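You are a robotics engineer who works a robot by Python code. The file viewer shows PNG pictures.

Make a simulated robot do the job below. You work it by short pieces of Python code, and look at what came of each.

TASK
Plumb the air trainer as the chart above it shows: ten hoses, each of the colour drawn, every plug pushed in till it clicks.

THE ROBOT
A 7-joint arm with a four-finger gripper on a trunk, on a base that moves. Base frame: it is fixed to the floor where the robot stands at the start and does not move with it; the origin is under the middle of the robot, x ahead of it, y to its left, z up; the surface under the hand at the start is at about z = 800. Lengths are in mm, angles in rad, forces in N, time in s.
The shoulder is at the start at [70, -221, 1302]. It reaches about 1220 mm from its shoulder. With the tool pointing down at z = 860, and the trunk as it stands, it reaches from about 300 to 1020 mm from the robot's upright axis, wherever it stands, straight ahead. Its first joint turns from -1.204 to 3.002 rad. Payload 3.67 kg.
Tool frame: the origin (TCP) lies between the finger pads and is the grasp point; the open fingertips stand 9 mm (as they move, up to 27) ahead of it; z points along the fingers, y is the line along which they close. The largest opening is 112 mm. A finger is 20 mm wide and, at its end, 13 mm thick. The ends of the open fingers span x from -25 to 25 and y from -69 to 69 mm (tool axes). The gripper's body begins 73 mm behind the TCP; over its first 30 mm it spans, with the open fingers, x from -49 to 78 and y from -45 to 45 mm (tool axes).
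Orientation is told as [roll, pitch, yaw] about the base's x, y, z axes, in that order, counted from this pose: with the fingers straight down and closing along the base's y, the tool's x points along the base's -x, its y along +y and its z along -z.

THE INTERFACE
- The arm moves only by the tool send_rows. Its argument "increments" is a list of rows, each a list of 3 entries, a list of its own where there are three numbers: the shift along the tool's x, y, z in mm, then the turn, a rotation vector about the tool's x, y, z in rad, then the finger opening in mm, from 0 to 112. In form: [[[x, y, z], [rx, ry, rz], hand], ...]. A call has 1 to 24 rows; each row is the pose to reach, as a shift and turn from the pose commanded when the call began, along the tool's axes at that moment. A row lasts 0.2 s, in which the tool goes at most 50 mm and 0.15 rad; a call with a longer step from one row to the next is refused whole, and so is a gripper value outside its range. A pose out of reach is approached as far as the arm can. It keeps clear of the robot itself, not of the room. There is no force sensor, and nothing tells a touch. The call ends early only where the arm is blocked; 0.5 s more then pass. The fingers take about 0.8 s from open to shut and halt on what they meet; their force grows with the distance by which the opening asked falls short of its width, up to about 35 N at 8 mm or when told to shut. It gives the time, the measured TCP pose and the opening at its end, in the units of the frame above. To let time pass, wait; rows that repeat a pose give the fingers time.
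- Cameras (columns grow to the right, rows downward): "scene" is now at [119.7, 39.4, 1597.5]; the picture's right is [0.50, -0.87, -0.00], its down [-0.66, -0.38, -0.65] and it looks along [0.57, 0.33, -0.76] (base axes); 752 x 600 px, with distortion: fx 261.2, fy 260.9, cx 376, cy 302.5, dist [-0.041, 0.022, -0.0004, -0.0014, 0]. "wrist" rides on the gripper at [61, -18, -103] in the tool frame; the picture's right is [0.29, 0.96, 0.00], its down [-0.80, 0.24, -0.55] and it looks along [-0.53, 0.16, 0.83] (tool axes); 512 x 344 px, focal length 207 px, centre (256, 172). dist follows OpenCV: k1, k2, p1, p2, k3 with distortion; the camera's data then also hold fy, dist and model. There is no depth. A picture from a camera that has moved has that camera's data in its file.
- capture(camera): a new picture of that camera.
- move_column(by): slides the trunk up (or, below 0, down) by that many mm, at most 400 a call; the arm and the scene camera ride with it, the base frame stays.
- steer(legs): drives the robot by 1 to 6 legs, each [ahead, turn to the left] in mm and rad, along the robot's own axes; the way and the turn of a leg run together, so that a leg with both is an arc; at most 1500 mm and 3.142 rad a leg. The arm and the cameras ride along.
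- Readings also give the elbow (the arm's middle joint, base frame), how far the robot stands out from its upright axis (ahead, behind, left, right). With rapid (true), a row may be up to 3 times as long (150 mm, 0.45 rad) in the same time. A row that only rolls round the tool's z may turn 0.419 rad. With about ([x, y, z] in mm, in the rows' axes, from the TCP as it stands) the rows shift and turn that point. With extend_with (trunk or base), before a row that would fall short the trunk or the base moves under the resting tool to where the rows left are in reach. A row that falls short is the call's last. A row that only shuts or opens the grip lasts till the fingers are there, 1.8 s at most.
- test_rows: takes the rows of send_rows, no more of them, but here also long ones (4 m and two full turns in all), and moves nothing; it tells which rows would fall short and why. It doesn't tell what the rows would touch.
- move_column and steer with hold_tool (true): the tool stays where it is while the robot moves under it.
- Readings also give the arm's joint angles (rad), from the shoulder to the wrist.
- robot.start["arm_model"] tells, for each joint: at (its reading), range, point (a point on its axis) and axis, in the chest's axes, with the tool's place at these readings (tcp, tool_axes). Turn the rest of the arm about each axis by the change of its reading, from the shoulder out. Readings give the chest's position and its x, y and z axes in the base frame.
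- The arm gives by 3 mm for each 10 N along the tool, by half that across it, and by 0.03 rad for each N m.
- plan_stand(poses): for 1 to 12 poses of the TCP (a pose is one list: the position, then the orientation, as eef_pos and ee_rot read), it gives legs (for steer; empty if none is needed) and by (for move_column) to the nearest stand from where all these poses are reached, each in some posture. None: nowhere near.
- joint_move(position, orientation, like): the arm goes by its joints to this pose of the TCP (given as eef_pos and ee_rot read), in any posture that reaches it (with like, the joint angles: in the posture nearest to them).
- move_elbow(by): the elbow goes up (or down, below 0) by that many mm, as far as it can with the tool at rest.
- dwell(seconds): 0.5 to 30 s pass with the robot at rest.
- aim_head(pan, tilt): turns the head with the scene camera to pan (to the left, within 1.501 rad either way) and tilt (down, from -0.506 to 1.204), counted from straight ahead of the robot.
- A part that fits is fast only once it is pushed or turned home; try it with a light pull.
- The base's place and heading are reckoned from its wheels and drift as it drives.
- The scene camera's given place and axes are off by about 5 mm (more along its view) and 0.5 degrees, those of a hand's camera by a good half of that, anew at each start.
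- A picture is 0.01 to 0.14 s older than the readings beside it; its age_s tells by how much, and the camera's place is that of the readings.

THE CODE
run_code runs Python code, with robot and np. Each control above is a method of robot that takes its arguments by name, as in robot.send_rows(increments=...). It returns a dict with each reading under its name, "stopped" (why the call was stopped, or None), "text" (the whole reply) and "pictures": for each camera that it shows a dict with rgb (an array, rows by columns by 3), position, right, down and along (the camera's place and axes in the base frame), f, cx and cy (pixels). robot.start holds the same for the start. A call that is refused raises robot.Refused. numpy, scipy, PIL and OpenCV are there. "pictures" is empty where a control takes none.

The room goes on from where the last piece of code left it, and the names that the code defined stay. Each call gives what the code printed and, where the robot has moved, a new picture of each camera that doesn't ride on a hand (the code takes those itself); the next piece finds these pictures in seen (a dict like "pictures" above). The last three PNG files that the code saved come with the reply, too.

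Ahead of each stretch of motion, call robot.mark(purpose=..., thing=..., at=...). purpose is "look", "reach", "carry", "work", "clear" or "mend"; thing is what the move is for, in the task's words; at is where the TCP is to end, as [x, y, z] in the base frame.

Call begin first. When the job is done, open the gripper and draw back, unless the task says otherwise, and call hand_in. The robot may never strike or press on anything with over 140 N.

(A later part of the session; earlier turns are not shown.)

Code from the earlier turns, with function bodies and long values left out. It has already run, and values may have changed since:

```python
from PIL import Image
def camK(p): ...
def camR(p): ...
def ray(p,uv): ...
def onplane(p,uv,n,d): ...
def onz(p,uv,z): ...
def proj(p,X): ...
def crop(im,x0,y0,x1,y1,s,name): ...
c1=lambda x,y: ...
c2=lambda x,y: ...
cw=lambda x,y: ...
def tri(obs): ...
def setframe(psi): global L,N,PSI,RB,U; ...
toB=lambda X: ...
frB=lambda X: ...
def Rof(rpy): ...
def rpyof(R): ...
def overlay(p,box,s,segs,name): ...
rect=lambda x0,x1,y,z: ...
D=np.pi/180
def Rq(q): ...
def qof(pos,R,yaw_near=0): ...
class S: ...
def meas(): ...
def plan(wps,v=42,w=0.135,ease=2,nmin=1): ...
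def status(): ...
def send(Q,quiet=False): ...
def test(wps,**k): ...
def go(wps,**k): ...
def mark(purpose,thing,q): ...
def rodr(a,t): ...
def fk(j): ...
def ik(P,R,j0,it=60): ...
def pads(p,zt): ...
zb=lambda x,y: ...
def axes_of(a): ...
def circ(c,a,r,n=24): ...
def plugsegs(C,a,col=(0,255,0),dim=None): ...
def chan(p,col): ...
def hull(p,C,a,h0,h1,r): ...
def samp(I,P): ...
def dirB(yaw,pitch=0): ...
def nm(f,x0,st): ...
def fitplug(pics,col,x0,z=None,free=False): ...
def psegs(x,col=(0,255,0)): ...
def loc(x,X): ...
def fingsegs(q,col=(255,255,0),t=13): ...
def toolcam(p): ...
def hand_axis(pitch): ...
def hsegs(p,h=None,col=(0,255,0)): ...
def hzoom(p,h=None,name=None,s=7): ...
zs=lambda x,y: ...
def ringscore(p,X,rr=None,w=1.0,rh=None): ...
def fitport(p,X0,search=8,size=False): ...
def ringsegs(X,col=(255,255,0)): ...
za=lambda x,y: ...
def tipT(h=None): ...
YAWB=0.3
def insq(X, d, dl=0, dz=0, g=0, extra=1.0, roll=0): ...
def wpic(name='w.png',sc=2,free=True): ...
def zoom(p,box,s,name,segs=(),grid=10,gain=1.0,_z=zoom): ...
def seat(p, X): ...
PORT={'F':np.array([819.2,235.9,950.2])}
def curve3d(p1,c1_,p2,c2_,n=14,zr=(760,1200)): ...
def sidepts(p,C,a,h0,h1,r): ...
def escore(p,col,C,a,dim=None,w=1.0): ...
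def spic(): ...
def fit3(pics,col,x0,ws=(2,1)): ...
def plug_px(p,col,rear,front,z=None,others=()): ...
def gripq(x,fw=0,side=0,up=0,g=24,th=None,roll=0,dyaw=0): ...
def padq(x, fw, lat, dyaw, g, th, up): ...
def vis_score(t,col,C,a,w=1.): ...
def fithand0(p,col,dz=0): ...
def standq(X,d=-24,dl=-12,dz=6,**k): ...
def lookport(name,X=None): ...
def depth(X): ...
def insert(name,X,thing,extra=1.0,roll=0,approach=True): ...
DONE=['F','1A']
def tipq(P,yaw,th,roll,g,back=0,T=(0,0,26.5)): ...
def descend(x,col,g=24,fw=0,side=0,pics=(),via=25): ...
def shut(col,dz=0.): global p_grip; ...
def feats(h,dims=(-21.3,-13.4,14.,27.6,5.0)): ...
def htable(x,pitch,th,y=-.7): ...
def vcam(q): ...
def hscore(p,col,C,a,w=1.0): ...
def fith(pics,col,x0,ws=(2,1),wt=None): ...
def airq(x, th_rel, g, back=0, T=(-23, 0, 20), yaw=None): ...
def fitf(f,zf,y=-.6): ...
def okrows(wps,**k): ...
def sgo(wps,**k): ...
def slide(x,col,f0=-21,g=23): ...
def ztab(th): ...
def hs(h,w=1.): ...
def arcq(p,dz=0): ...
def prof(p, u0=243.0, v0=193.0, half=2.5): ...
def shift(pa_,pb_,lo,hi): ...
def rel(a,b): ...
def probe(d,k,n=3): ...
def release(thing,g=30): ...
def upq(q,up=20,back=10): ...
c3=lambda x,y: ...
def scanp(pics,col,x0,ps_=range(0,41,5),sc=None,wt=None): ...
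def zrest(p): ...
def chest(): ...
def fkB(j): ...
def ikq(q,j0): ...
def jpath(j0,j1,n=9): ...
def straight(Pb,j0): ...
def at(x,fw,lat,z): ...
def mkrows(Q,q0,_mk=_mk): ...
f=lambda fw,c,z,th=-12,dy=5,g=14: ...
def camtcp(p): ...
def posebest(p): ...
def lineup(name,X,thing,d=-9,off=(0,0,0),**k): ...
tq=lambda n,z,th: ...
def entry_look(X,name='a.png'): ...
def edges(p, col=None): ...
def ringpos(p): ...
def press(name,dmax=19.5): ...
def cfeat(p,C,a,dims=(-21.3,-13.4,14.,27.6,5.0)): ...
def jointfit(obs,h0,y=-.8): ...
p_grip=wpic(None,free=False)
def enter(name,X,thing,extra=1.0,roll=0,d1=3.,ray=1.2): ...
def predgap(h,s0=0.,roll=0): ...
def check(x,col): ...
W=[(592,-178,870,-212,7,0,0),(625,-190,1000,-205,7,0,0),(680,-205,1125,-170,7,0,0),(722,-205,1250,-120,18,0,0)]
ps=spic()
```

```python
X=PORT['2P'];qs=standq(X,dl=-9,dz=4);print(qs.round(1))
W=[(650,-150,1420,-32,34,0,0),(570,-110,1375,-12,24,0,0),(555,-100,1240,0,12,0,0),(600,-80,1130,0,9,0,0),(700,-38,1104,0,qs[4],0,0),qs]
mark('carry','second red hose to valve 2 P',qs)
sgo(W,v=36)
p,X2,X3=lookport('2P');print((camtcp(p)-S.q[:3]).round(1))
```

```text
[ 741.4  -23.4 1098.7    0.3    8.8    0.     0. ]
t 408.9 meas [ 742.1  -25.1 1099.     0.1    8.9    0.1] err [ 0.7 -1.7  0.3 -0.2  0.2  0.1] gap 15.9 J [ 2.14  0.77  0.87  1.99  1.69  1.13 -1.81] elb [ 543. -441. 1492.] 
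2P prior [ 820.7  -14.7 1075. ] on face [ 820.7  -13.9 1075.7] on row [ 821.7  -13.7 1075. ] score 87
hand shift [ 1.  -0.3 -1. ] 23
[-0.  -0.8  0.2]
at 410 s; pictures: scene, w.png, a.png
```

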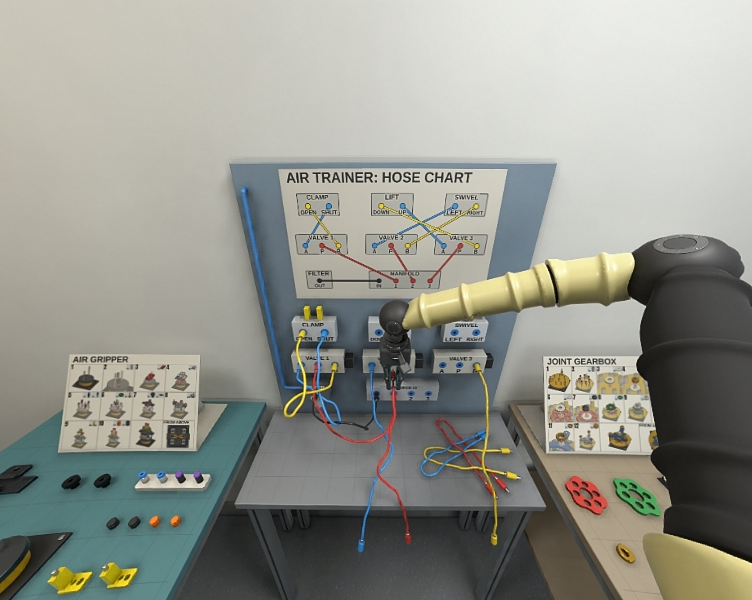

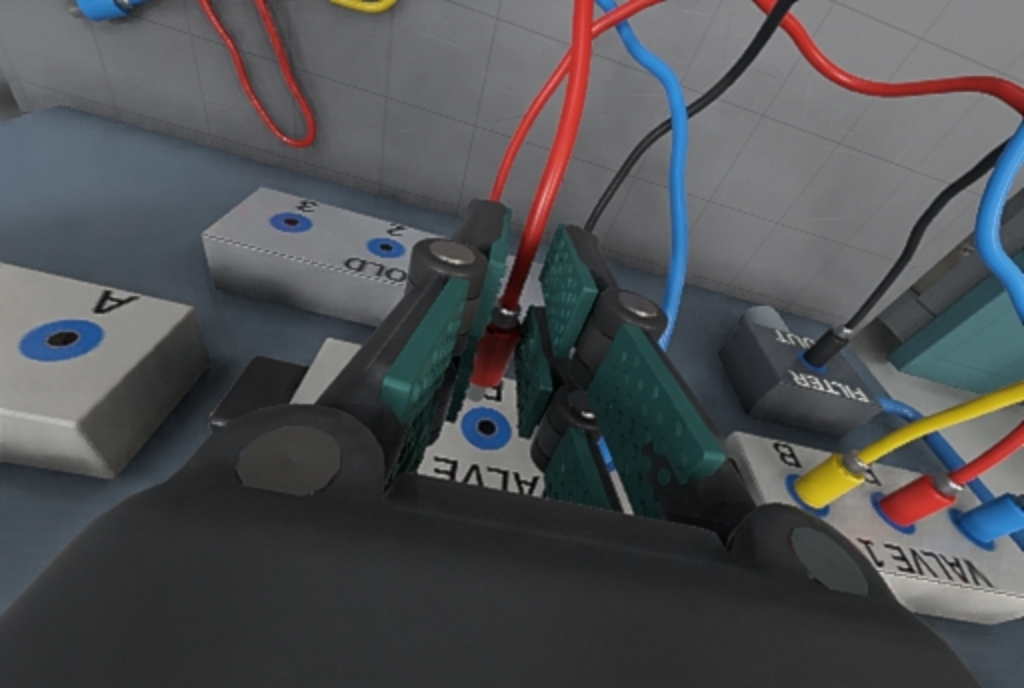

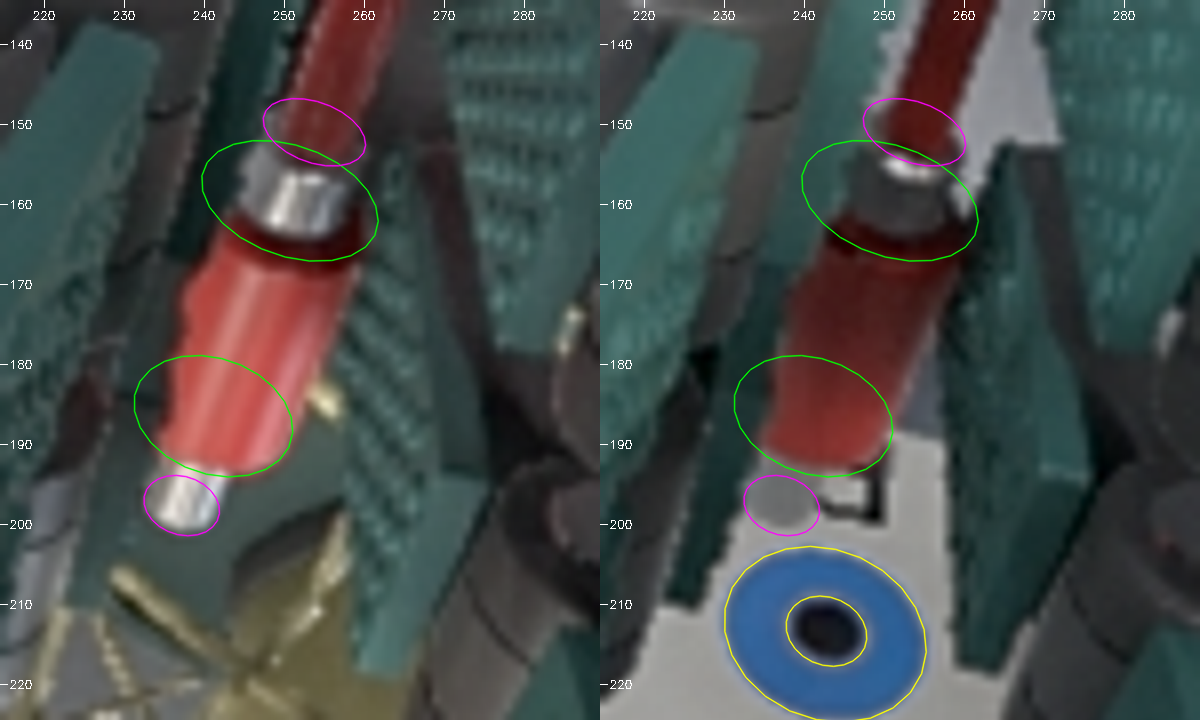

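```python
def press(name,dmax=20.5):
    X,k=S.X,S.k
    def dd(p): return (depth(X)+(toB(frB(camtcp(p))+p['R']@tipT())-X))/2
    send([insq(X,d,**k) for d in(6.5,10,13.5,17,dmax,dmax,dmax)],quiet=True);p1=wpic(None,free=False);e1=dd(p1);g1=ringpos(p1)
    print('pressed: tip at',e1.round(1),'seat',seat(p1,X)[0],'edges',g1,'tilt err',round((meas()-S.q)[4],1))
    for _ in range(2):
      if g1[2]>7.2 or e1[0]<10: break
      if dmax-e1[0]<7.3 or g1[2]>5.5:
        dmax+=2.5;send([insq(X,d,**k) for d in(dmax,dmax,dmax)],quiet=True);e0,g0=e1,g1;p1=wpic(None,free=False);e1=dd(p1);g1=ringpos(p1)
        print('more: tip at',e1.round(1),'edges',g1,'tilt err',round((meas()-S.q)[4],1))
        if abs(g1[2]-g0[2])<.25: e1=(e0+e1)/2;break
    if g1[2]>6.4 or e1[0]<10.5:
        send([insq(X,e1[0]+1,**k)],quiet=True);hzoom(p1,name='a.png',s=9);print('NOT HOME');return False
    k2=dict(k);dp=e1[0]-1.7
    send([insq(X,e1[0]+3,**k2),insq(X,e1[0],**k2),insq(X,dp,**k2),insq(X,dp,**k2),insq(X,dp,**k2)],quiet=True);p2=wpic(None,free=False);e2=dd(p2);g2=ringpos(p2);mv=g2[2]-g1[2]
    print('pulled to',round(dp,1),': tip at',e2.round(1),'edges',g2,'moved px',round(mv,2))
    Image.fromarray(np.hstack([hzoom(p1,s=8),hzoom(p2,s=8)])).save('a.png')
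    S.seated=(e1+e2)/2;S.k2=k2;ok=mv<0.65
    print('HOLDS' if ok else 'MOVED','port est',(X+S.seated-[12.5,0,0]).round(1));return ok
p=enter('2P',np.array([821.2,-13.8,1075.2]),'red hose plug into valve 2 P',ray=.6,d1=3.5)
```

```text
ring on axis at depth 2.0 miss px [-0.5 -0.2] score 16 seat (np.float64(3.2), np.float64(41.5)) arm depth [ 2.3 -0.  -0. ] cam [2.3 0.4 0. ] tilt err 0.06
at 412 s; pictures: scene, a.png
```

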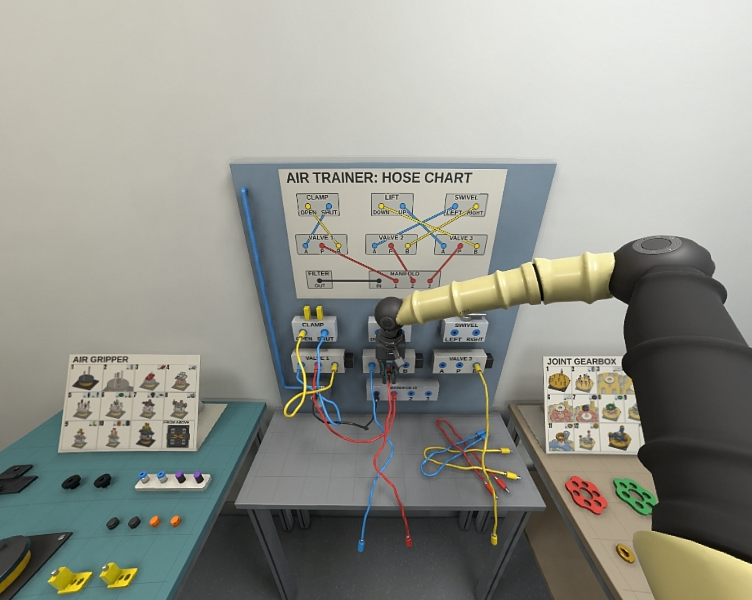

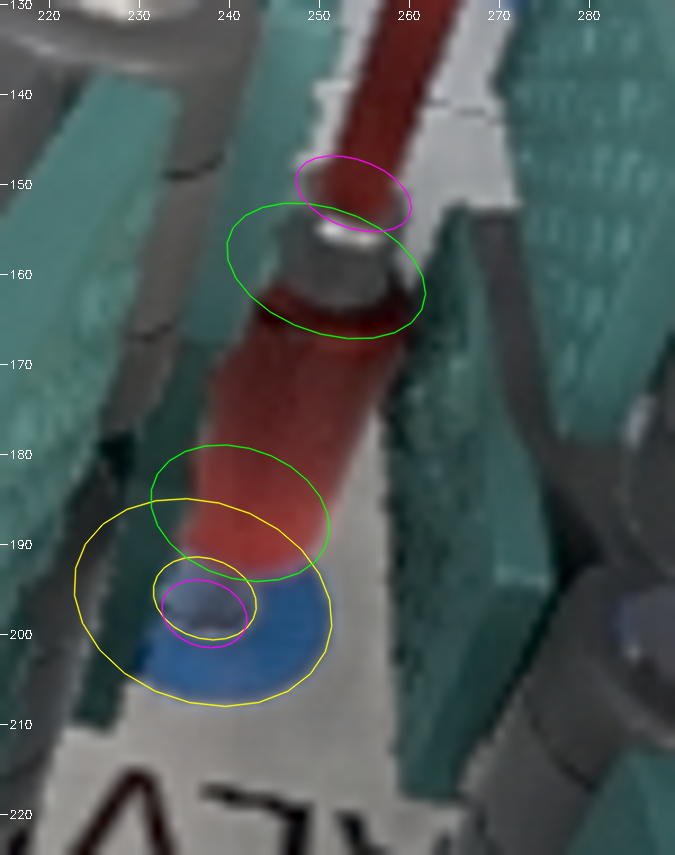

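```python
ok=press('2P')
```

```text
pressed: tip at [12.8 -0.1  0.1] seat 13.9 edges [ 6.99 11.94  4.95] tilt err -0.8
pulled to 11.1 : tip at [13.6 -0.6  0.3] edges [ 6.94 12.23  5.28] moved px 0.33
HOLDS port est [ 821.9  -14.1 1075.4]
at 415 s; pictures: scene, a.png
```

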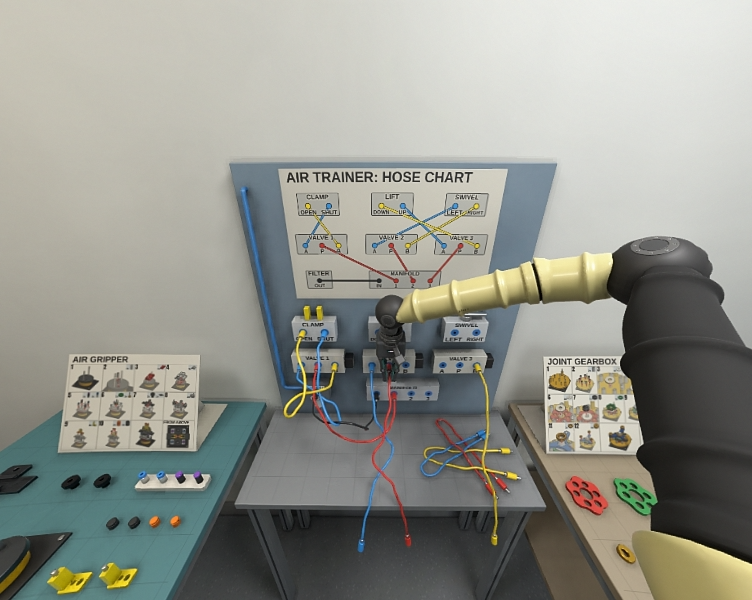

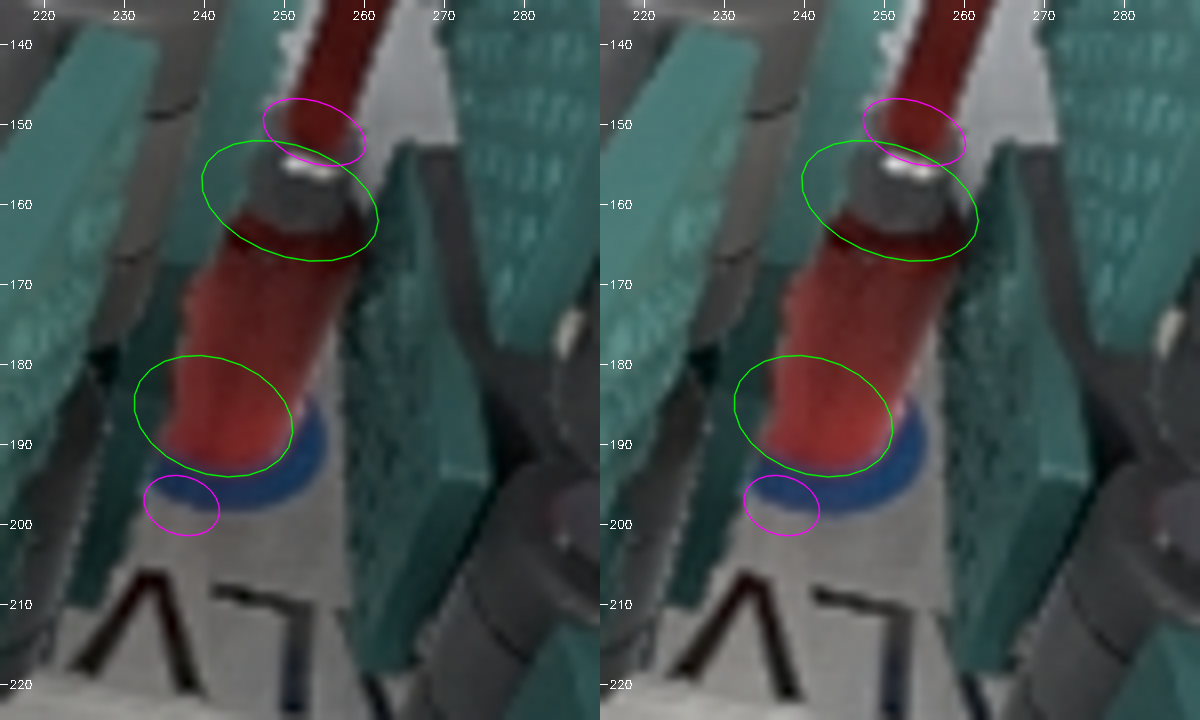

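```python
DONE.append('2P') if isinstance(DONE,list) else DONE.add('2P')
q=release('red hose plug',g=28)
def regrip_pose(name,col,roll=0,th=10,g=28):
    X=PORT[name];S.hand=np.array([-23.5,-.6,22.5,th]);S.col=col
    qg=insq(X,13,g=g,extra=0,roll=roll);qp=np.r_[qg[:3]-toB(Rq(qg)[:,2])*28,qg[3:]];return X,qg,qp
X,qg,qp=regrip_pose('2A','b');print(X,qg.round(1))
mark('work','blue hose plug in valve 2 A',qg)
sgo([upq(q,up=24,back=2),(qp[0]-3,(q[1]+qp[1])/2,qp[2]+6,0.3,10,0,28),qp],v=25,ease=1)
p1=wpic('w.png')
xk=np.array([X[0]+13-28,X[1],X[2],YAWB,0])
zoom(p1,(210,110,300,225),8,'a.png',psegs(xk)+ringsegs(X),gain=1.3);
```

```text
[ 820.3   40.  1075. ] [ 778.2   40.3 1093.1    0.3   10.     0.    28. ]
t 417.4 meas [ 773.    39.6 1120.7    0.5    9.7   -0.1] err [-0.4 -0.7  0.   0.2 -0.3 -0.1] gap 27.6 J [ 2.12  0.64  0.92  1.86  1.75  1.14 -1.81] elb [ 566. -376. 1509.]
at 417 s; pictures: scene, w.png, a.png
```

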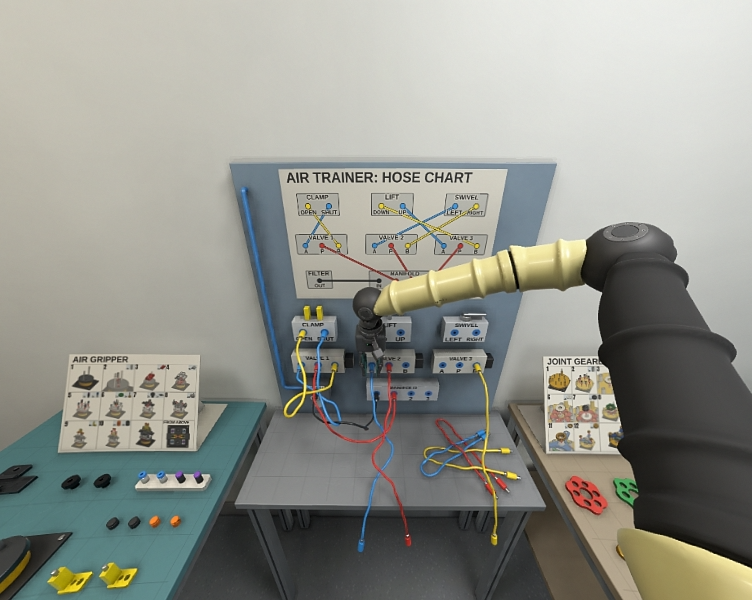

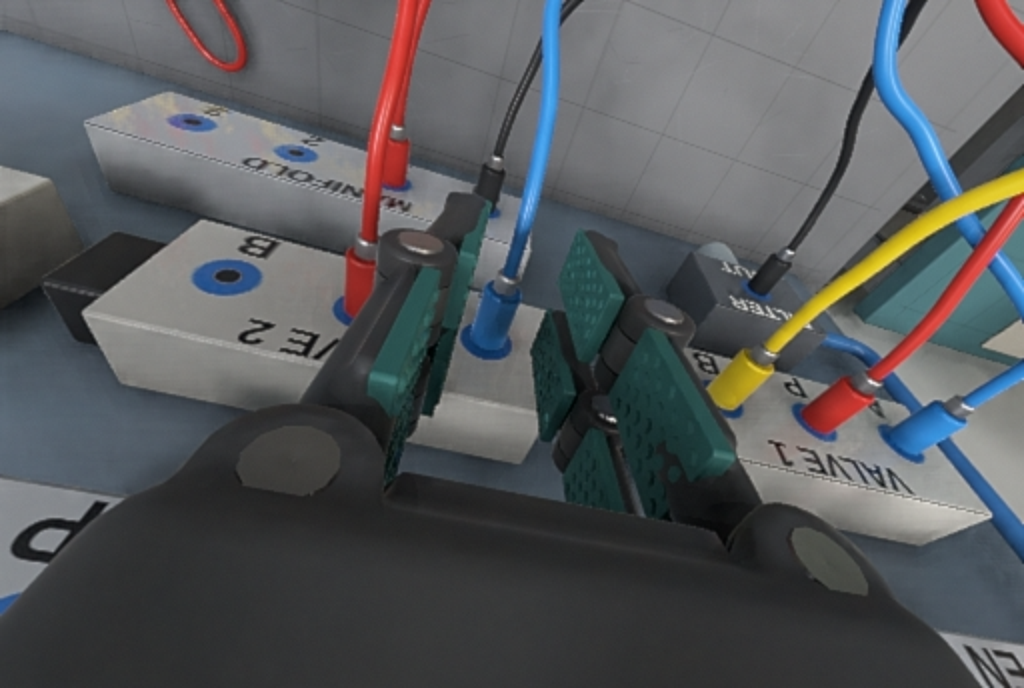

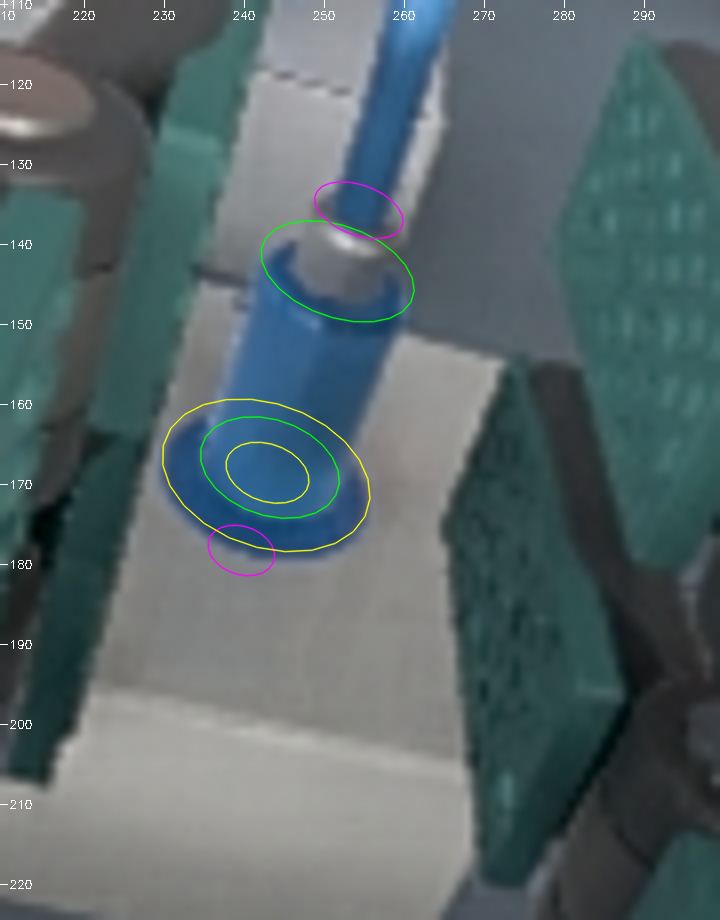

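```python
pview=p1
def repress(name,X,qg,qp,roll=0):
    global p_grip
    send([qp+(qg-qp)*f for f in(.3,.7,1)]+[np.r_[qg[:6],0]],quiet=True)
    p_grip=wpic(None,free=False);g0=ringpos(p_grip);print('as found',g0,seat(p_grip,X),(meas()-S.q).round(1))
    k=dict(extra=0,roll=roll);S.X=X;S.k=k
    send([insq(X,d,**k) for d in(16,19,21.5,21.5,21.5)],quiet=True);p1=wpic(None,free=False);g1=ringpos(p1)
    dd=lambda p:(depth(X)+(toB(frB(camtcp(p))+p['R']@tipT())-X))/2
    e1=dd(p1);print('pressed',g1,seat(p1,X),e1.round(1),'tilt err',round((meas()-S.q)[4],1))
    dp=e1[0]-1.7
    send([insq(X,d,**k) for d in(e1[0]+3,e1[0],dp,dp,dp)],quiet=True);p2=wpic(None,free=False);e2=dd(p2);print('pulled',ringpos(p2),seat(p2,X),e2.round(1))
    S.seated=(e1+e2)/2;S.k2=k
    Image.fromarray(np.hstack([zoom(p,(225,145,275,210),9,None,gain=1.5) for p in(p_grip,p1,p2)])).save('a.png')
repress('2A',X,qg,qp)
zoom(pview,(345,160,505,245),9,'b.png',gain=1.2);
```

```text
as found [ 9.84 15.84  6.  ] (np.float64(9.0), np.float64(33.0)) [-1.3  0.1 -1.8  0.2 -0.3  0. ]
pressed [ 9.69 14.97  5.28] (np.float64(10.2), np.float64(32.9)) [12.4  1.  -0.7] tilt err -1.2
pulled [ 9.73 15.23  5.49] (np.float64(10.1), np.float64(32.0)) [12.5  1.3 -0.8]
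at 422 s; pictures: scene, a.png, b.png
```

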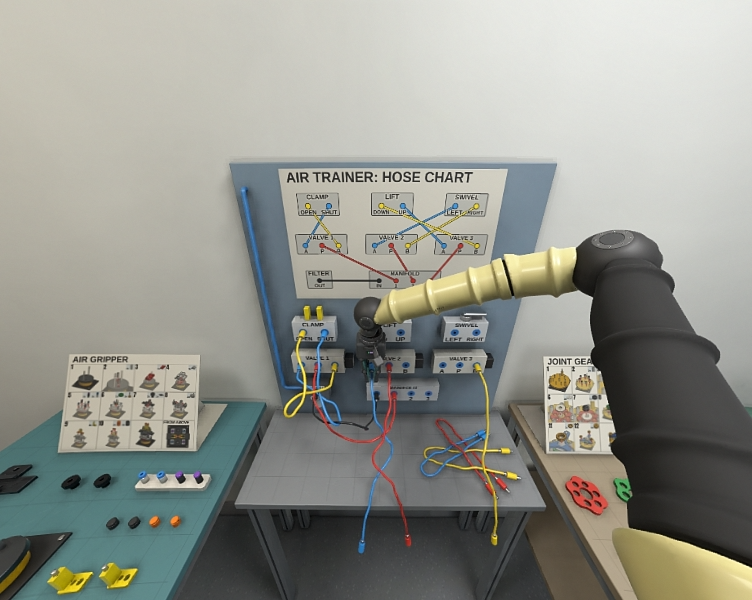

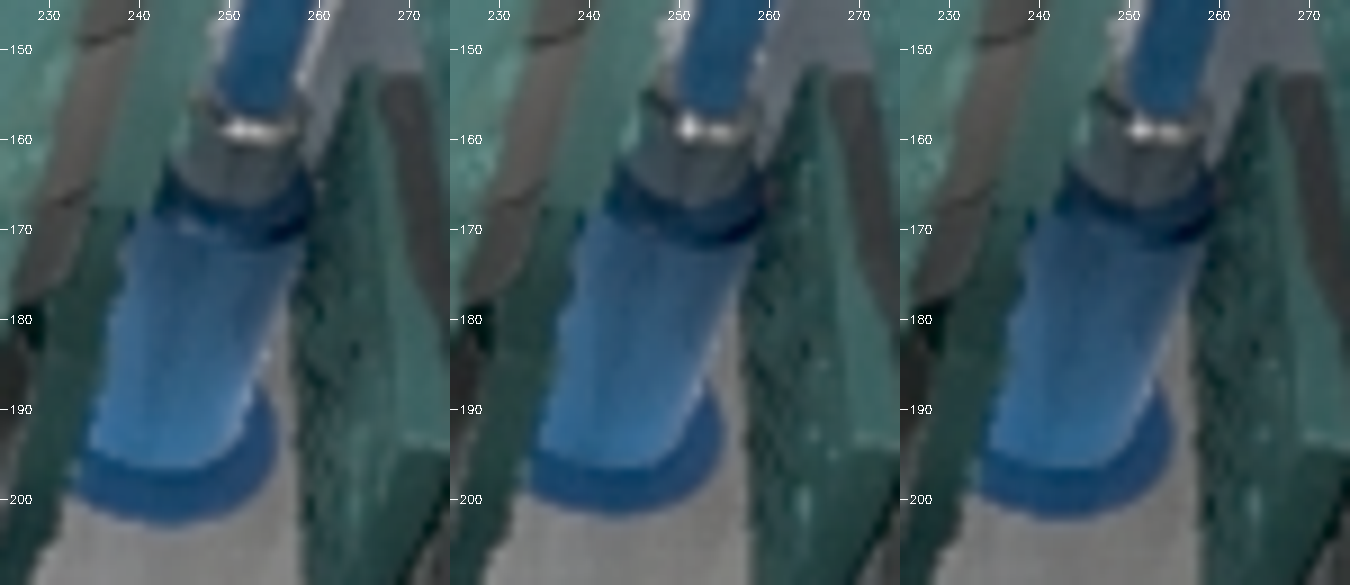

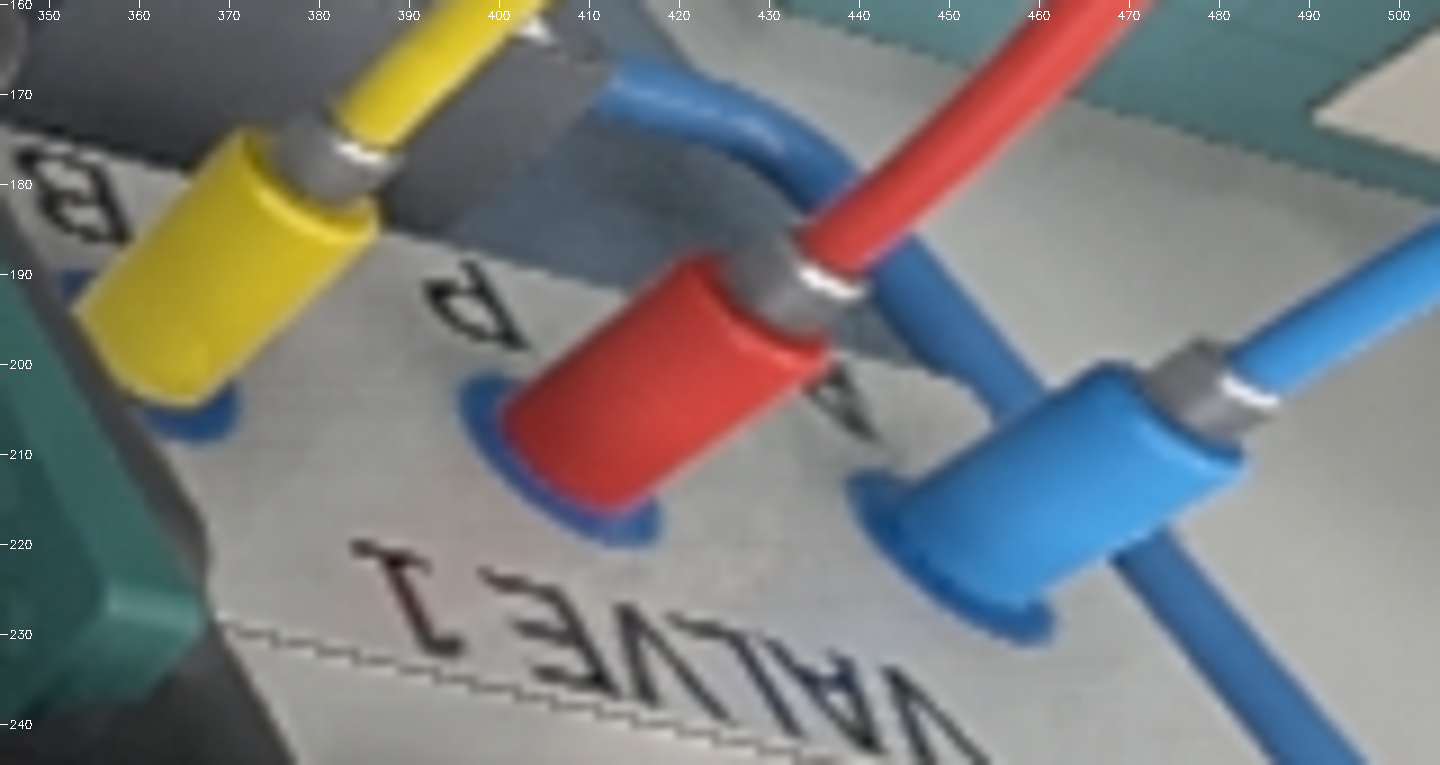

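```python
X=PORT['2A']+[0,.9,-.7];k=S.k;S.X=X
mark('mend','blue hose plug in valve 2 A',insq(X,12.5,**k))
send([insq(X,d,**k) for d in(8,4.5,1,-3,-6,-6)],quiet=True)
p=wpic(None,free=False);print((meas()-S.q).round(1),(camtcp(p)-S.q[:3]).round(1))
fitf([158.3,167.5,172,196.7,np.nan],lambda x,p_:20.8);h2=S.hand.copy();S.hand=np.array([-23.5,-.6,22.5,10])
X2,u,v=fitport(p,X,search=4);print(X2.round(1),v,'tip',toB(p['tcp']+p['R']@tipT(h2)).round(1))
zoom(p,(215,135,290,225),9,'a.png',ringsegs(X2)+[(p['tcp']+a@p['R'].T,c) for a,c in hsegs(p,h2)],gain=1.4);
```

```text
[ 0.6  0.6 -1.9  0.  -0.4 -0.1] [ 0.3  0.8 -1.1]
hand [-24.   -0.6  20.8   8.5] [ 0.4 -0.1 -0.4  0.1] tip [-51.7  -0.6  25. ]
[ 820.3   40.8 1075.4] 34.1785152233303 tip [ 814.8   41.6 1074.8]
at 423 s; pictures: scene, a.png
```

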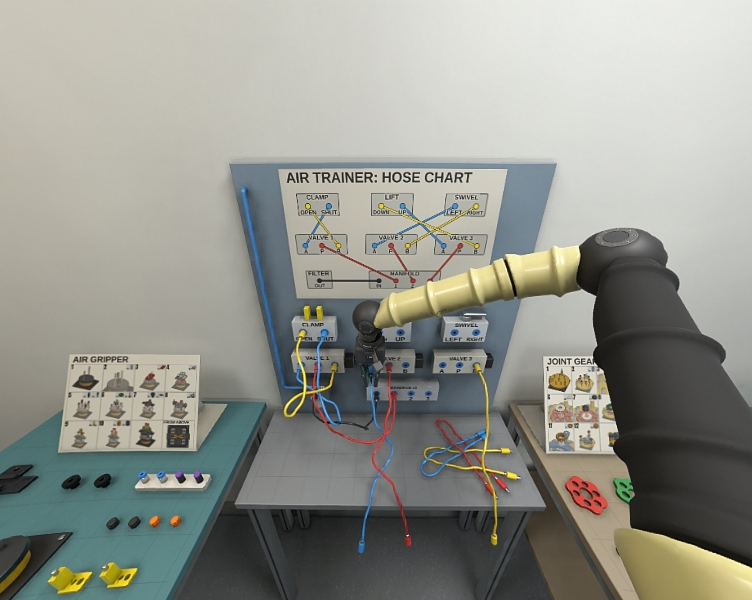

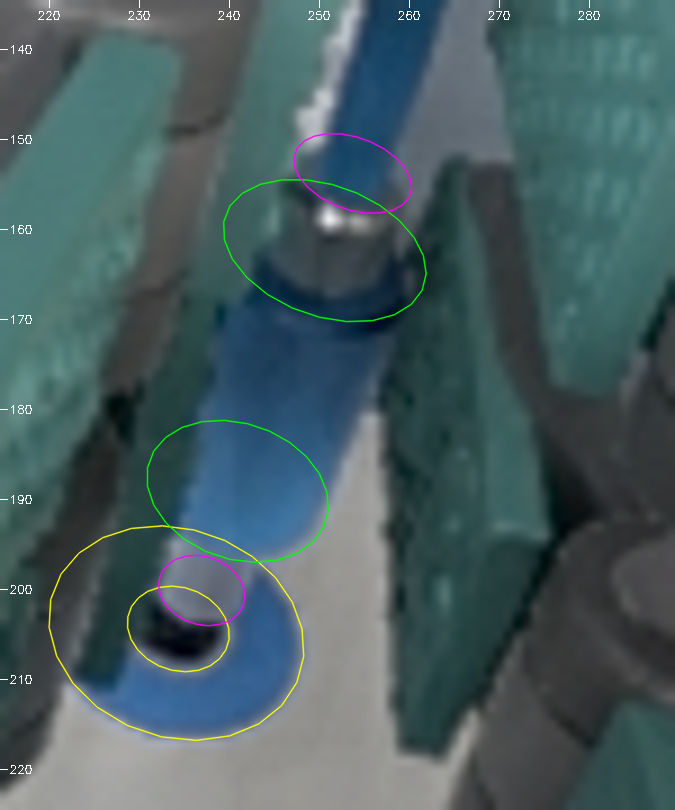

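```python
print(S.q.round(1),S.g)
X=PORT['2A']+[0,.4,-.2];S.X=X;k=S.k
mark('work','blue hose plug into valve 2 A',insq(X,12.5,**k))
send([insq(X,d,**k) for d in(-3.5,-1,1.5,3.5,3.5)],quiet=True)
h1=S.hand.copy();S.hand=h2;p=entry_look(PORT['2A']+[0,.8,.4]);S.hand=h1
```

```text
[ 759.2   41.2 1092.4    0.3   10.     0. ] 0.0
ring on axis at depth 2.1 miss px [-0.1 -0. ] score 27 seat (np.float64(3.1), np.float64(39.2)) arm depth [ 2.2 -0.4  0.3] cam [1.8 1.3 0.9] tilt err -0.43
at 424 s; pictures: scene, a.png
```

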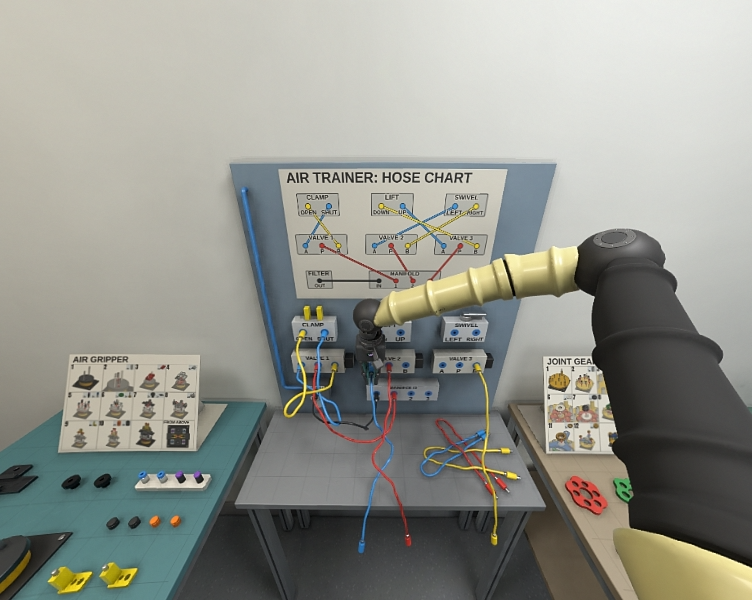

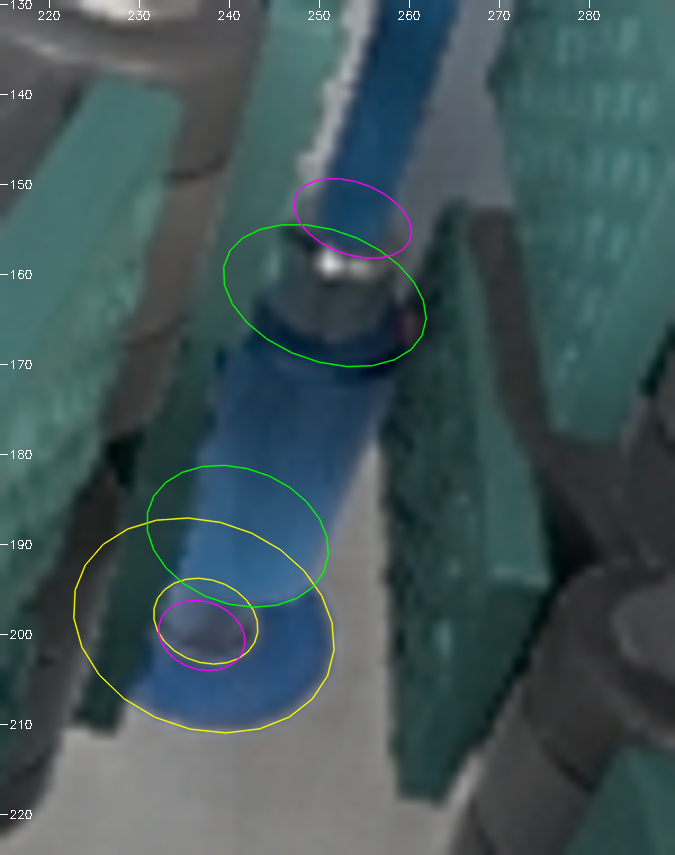

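```python
ok=press('2A',dmax=21)
```

```text
pressed: tip at [12.7  0.1 -1.1] seat 11.0 edges [ 9.52 14.52  4.99] tilt err -1.3
pulled to 11.0 : tip at [13.   1.1 -0.8] edges [ 9.39 14.91  5.52] moved px 0.53
HOLDS port est [ 820.6   41.  1073.8]
at 427 s; pictures: scene, a.png
```

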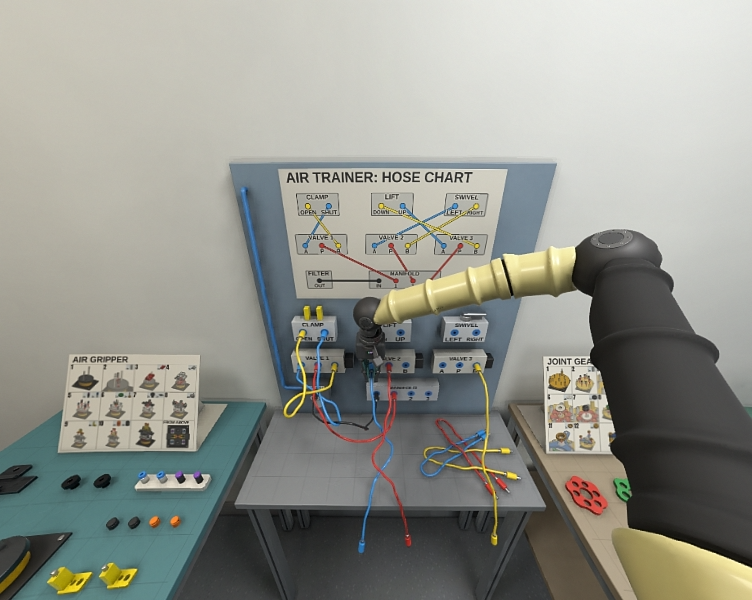

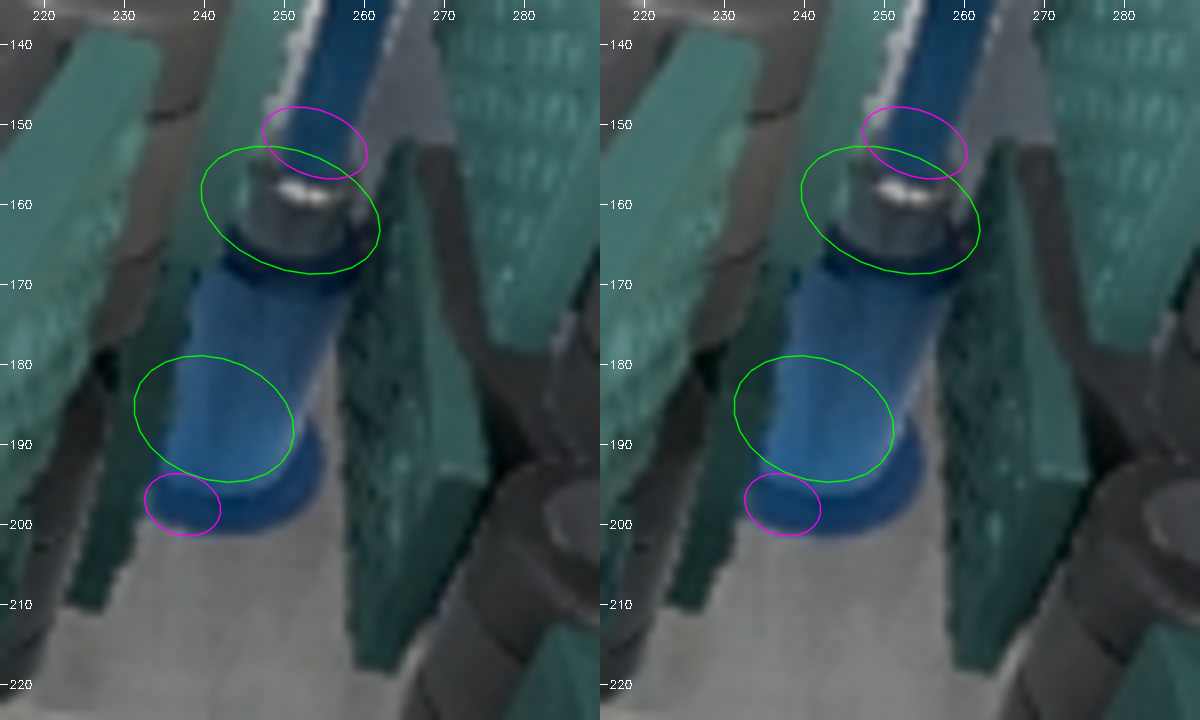

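```python
q=release('blue hose plug',g=28)
ps0=spic();zoom(ps0,(390,495,430,555),10,'s.png',gain=1.3)
r_=toB(onz(ps0,(408.5,539),705));print(r_.round(1));L=r_[1]
W=[upq(q,up=30),(700,20,1150,-25,5,0,30),(590,-30,1110,-75,0,0,32),(495,L+15,1000,-130,-12,0,34),(455,L+5,900,-170,-25,0,34),(462,L,846,-180,-32,0,34)]
test(W,v=46)
test(W+[(470,L,740,-180,-62,0,34),(505,L,720,-180,-62,0,34)],v=46)
```

```text
[511.8 -73.1 705. ]
27 rows; would fall short: row 17, 18, 19, 20, 21, 22, 23, 24 (row 17: joint 4 at its end (1 is at the shoulder); short by 19.0 mm and 0.122 rad; the last pose is in reach with the trunk moved by 50.0 mm; with extend_with the robot looks for a place from which the rows are in reach)
32 rows; would fall short: row 14, 15, 16, 17, 18, 19, 20, 21, 22, 23, 24 (row 14: joint 4 at its end (1 is at the shoulder); short by 18.0 mm and 0.122 rad; another posture of the arm reaches the last pose; with extend_with the robot looks for a place from which the rows are in reach)
at 427 s; pictures: scene, s.png
```

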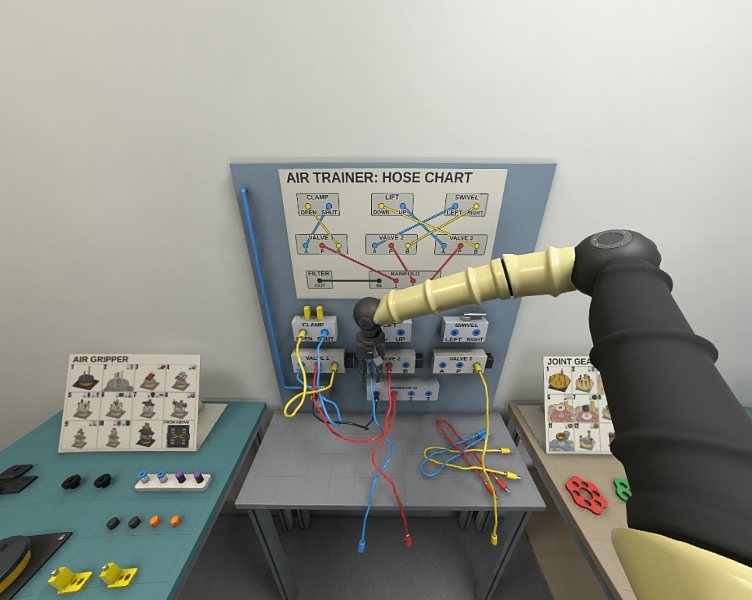

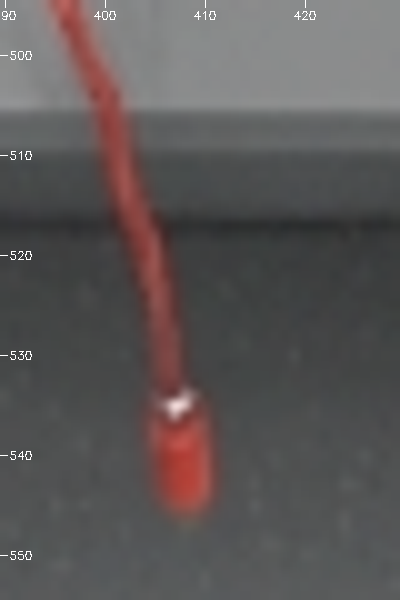

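```python
W=[upq(q,up=30),(700,10,1150,-25,5,0,30),(595,-60,1100,-75,0,0,32),(540,-110,965,-130,0,0,34),(497,-95,865,-168,-12,0,34),(478,L-3,803,-180,-34,0,34)]
test(W+[(470,L,740,-180,-62,0,34),(505,L,720,-180,-62,0,34)],v=46)
mark('reach','second red hose, hanging plug',(505,L,730))
sgo(W,v=46)
p1=wpic('w.png')
```

```text
33 rows; every row is in reach
t 434.1 meas [ 478.2  -74.9  803.1 -179.8  -33.9   -0.1] err [ 0.2  1.2  0.1  0.2  0.1 -0.1] gap 33.7 J [1.46 0.74 0.69 2.45 0.24 1.5  2.36] elb [ 590. -418. 1229.]
at 434 s; pictures: scene, w.png
```

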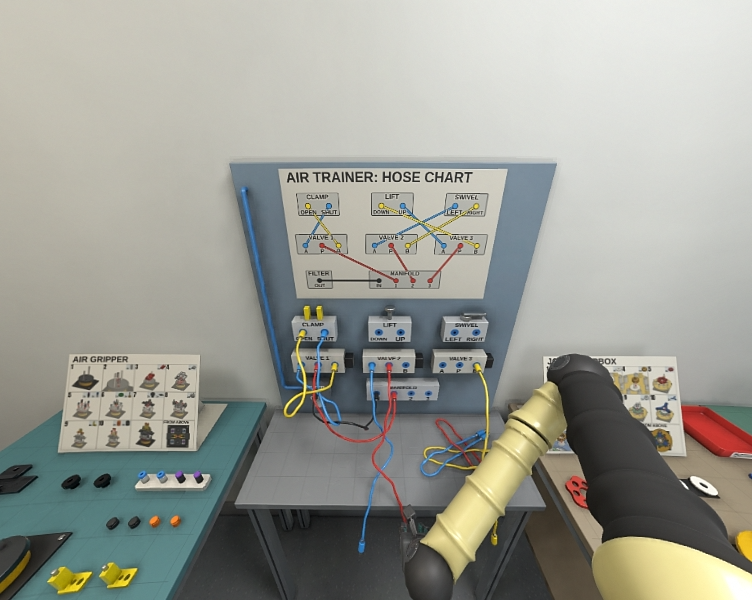

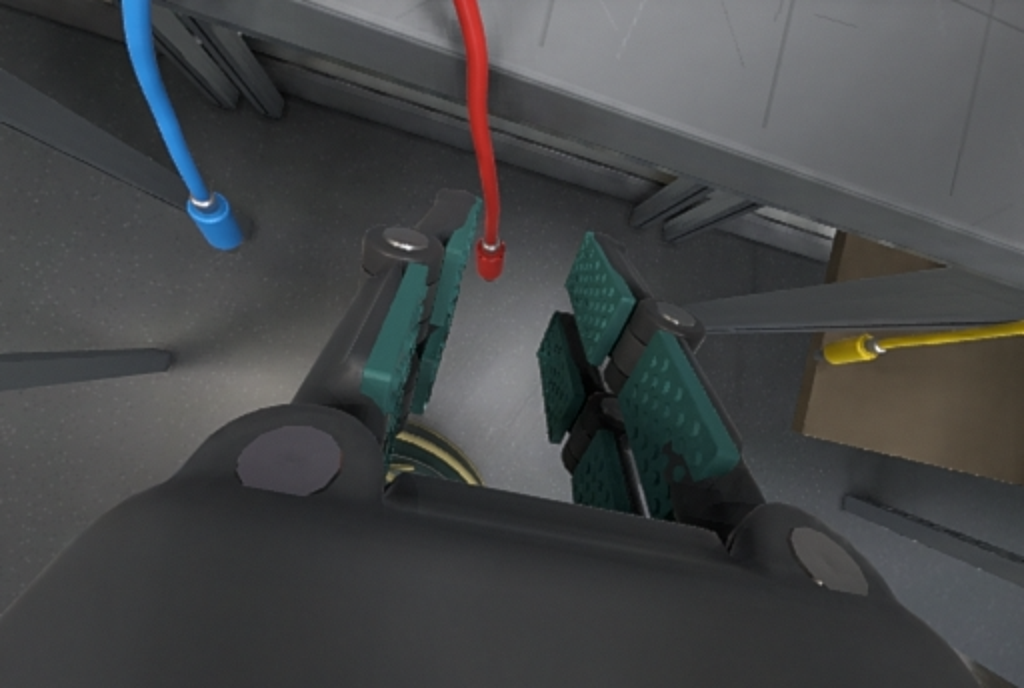

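```python
F,e=tri([(p1,np.array([245.3,122.3])),(ps0,np.array([407.2,534.3]))]);print('ferrule',toB(F).round(1),e)
best=[]
for z in(670,685,700,715,730):
    f_=toB(onz(p1,(245.3,122.3),z+21));c=toB(onz(p1,(244.7,131.3),z));a=(c-f_)/np.linalg.norm(c-f_)
    x0=np.r_[c,np.arctan2(a[1],a[0])/D,np.arcsin(a[2])/D]
    print(z,x0.round(1),round(hscore(p1,'r',frB(x0[:3]),dirB(x0[3],x0[4])),1),round(hscore(ps0,'r',frB(x0[:3]),dirB(x0[3],x0[4])),1));best.append(x0)
x=fith([p1,ps0],'r',best[2],wt=[1,.7])
Image.fromarray(np.hstack([zoom(p1,(225,105,265,150),14,None,psegs(x),gain=1.6),zoom(ps0,(395,520,425,550),21,None,psegs(x),gain=1.5)])).save('a.png')
```

```text
ferrule [525.6 -70.1 698.2] [array([0.9, 0.5]), array([-0.4, -0.1])]
670 [ 522.1  -72.4  670.  -152.   -73. ] 28.2 42.0
685 [ 519.   -71.5  685.  -150.   -74.6] 28.1 46.9
700 [ 516.   -70.6  700.  -147.6  -76.1] 25.9 45.2
715 [ 512.9  -69.8  715.  -144.5  -77.7] 22.5 38.2
730 [ 509.9  -68.9  730.  -140.5  -79.2] 17.0 31.0
plugh [ 522.5  -71.2  680.5 -142.7  -76. ] 42.8
at 434 s; pictures: a.png
```

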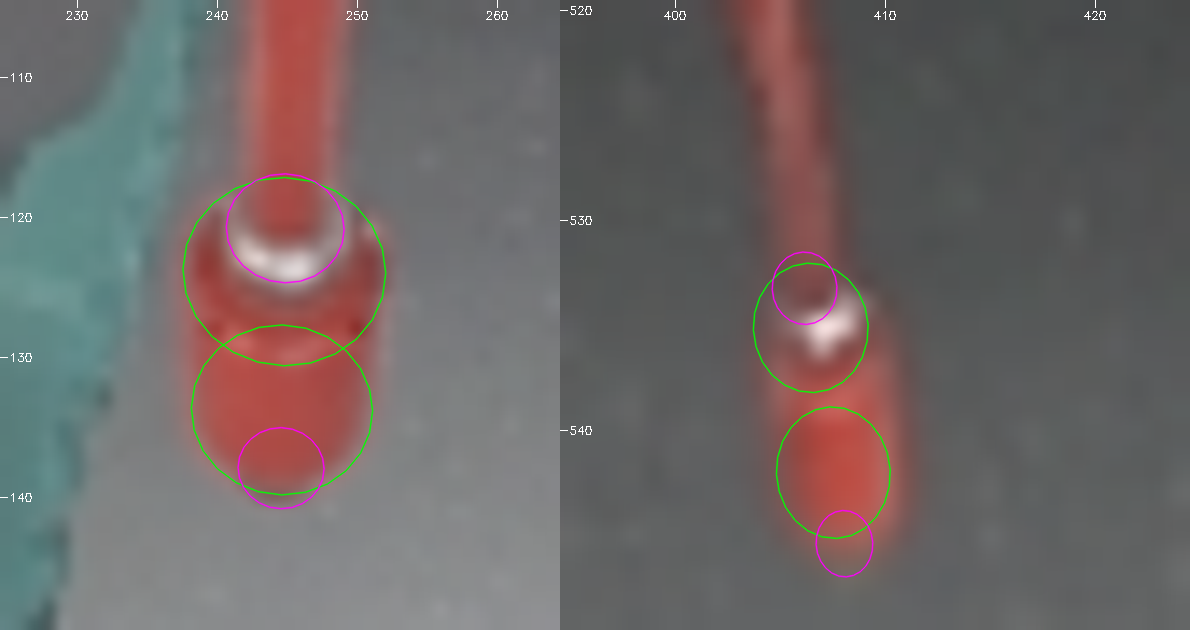

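```python
YW=-175
qa=airq(x,15,36,back=36,T=(-23.5,0,21),yaw=YW);print(qa.round(1),airq(x,15,30,T=(-23.5,0,21),yaw=YW).round(1))
assert -70<qa[4]<-50
sgo([(468,qa[1],765,-178,-49,qa[5]/2,36),qa],v=35)
p2=wpic('w.png')
xa=fith([p1,p2],'r',x,wt=[.6,1])
zoom(p2,(222,120,282,190),12,'a.png',psegs(xa),gain=1.8);
```

```text
[ 482.   -69.8  726.9 -173.5  -63.     7.3   36. ] [ 514.1  -68.2  710.7 -173.5  -63.     7.3   30. ]
t 435.8 meas [ 482.2  -71.   727.  -173.5  -62.8    7.1] err [ 0.3 -1.2  0.1 -0.1  0.1 -0.1] gap 35.7 J [ 1.22  0.49  0.52  2.22 -0.21  1.94  2.42] elb [ 598. -310. 1110.] 
plugh [ 522.1  -71.5  680.4 -123.4  -80. ] 37.8
at 436 s; pictures: scene, w.png, a.png
```

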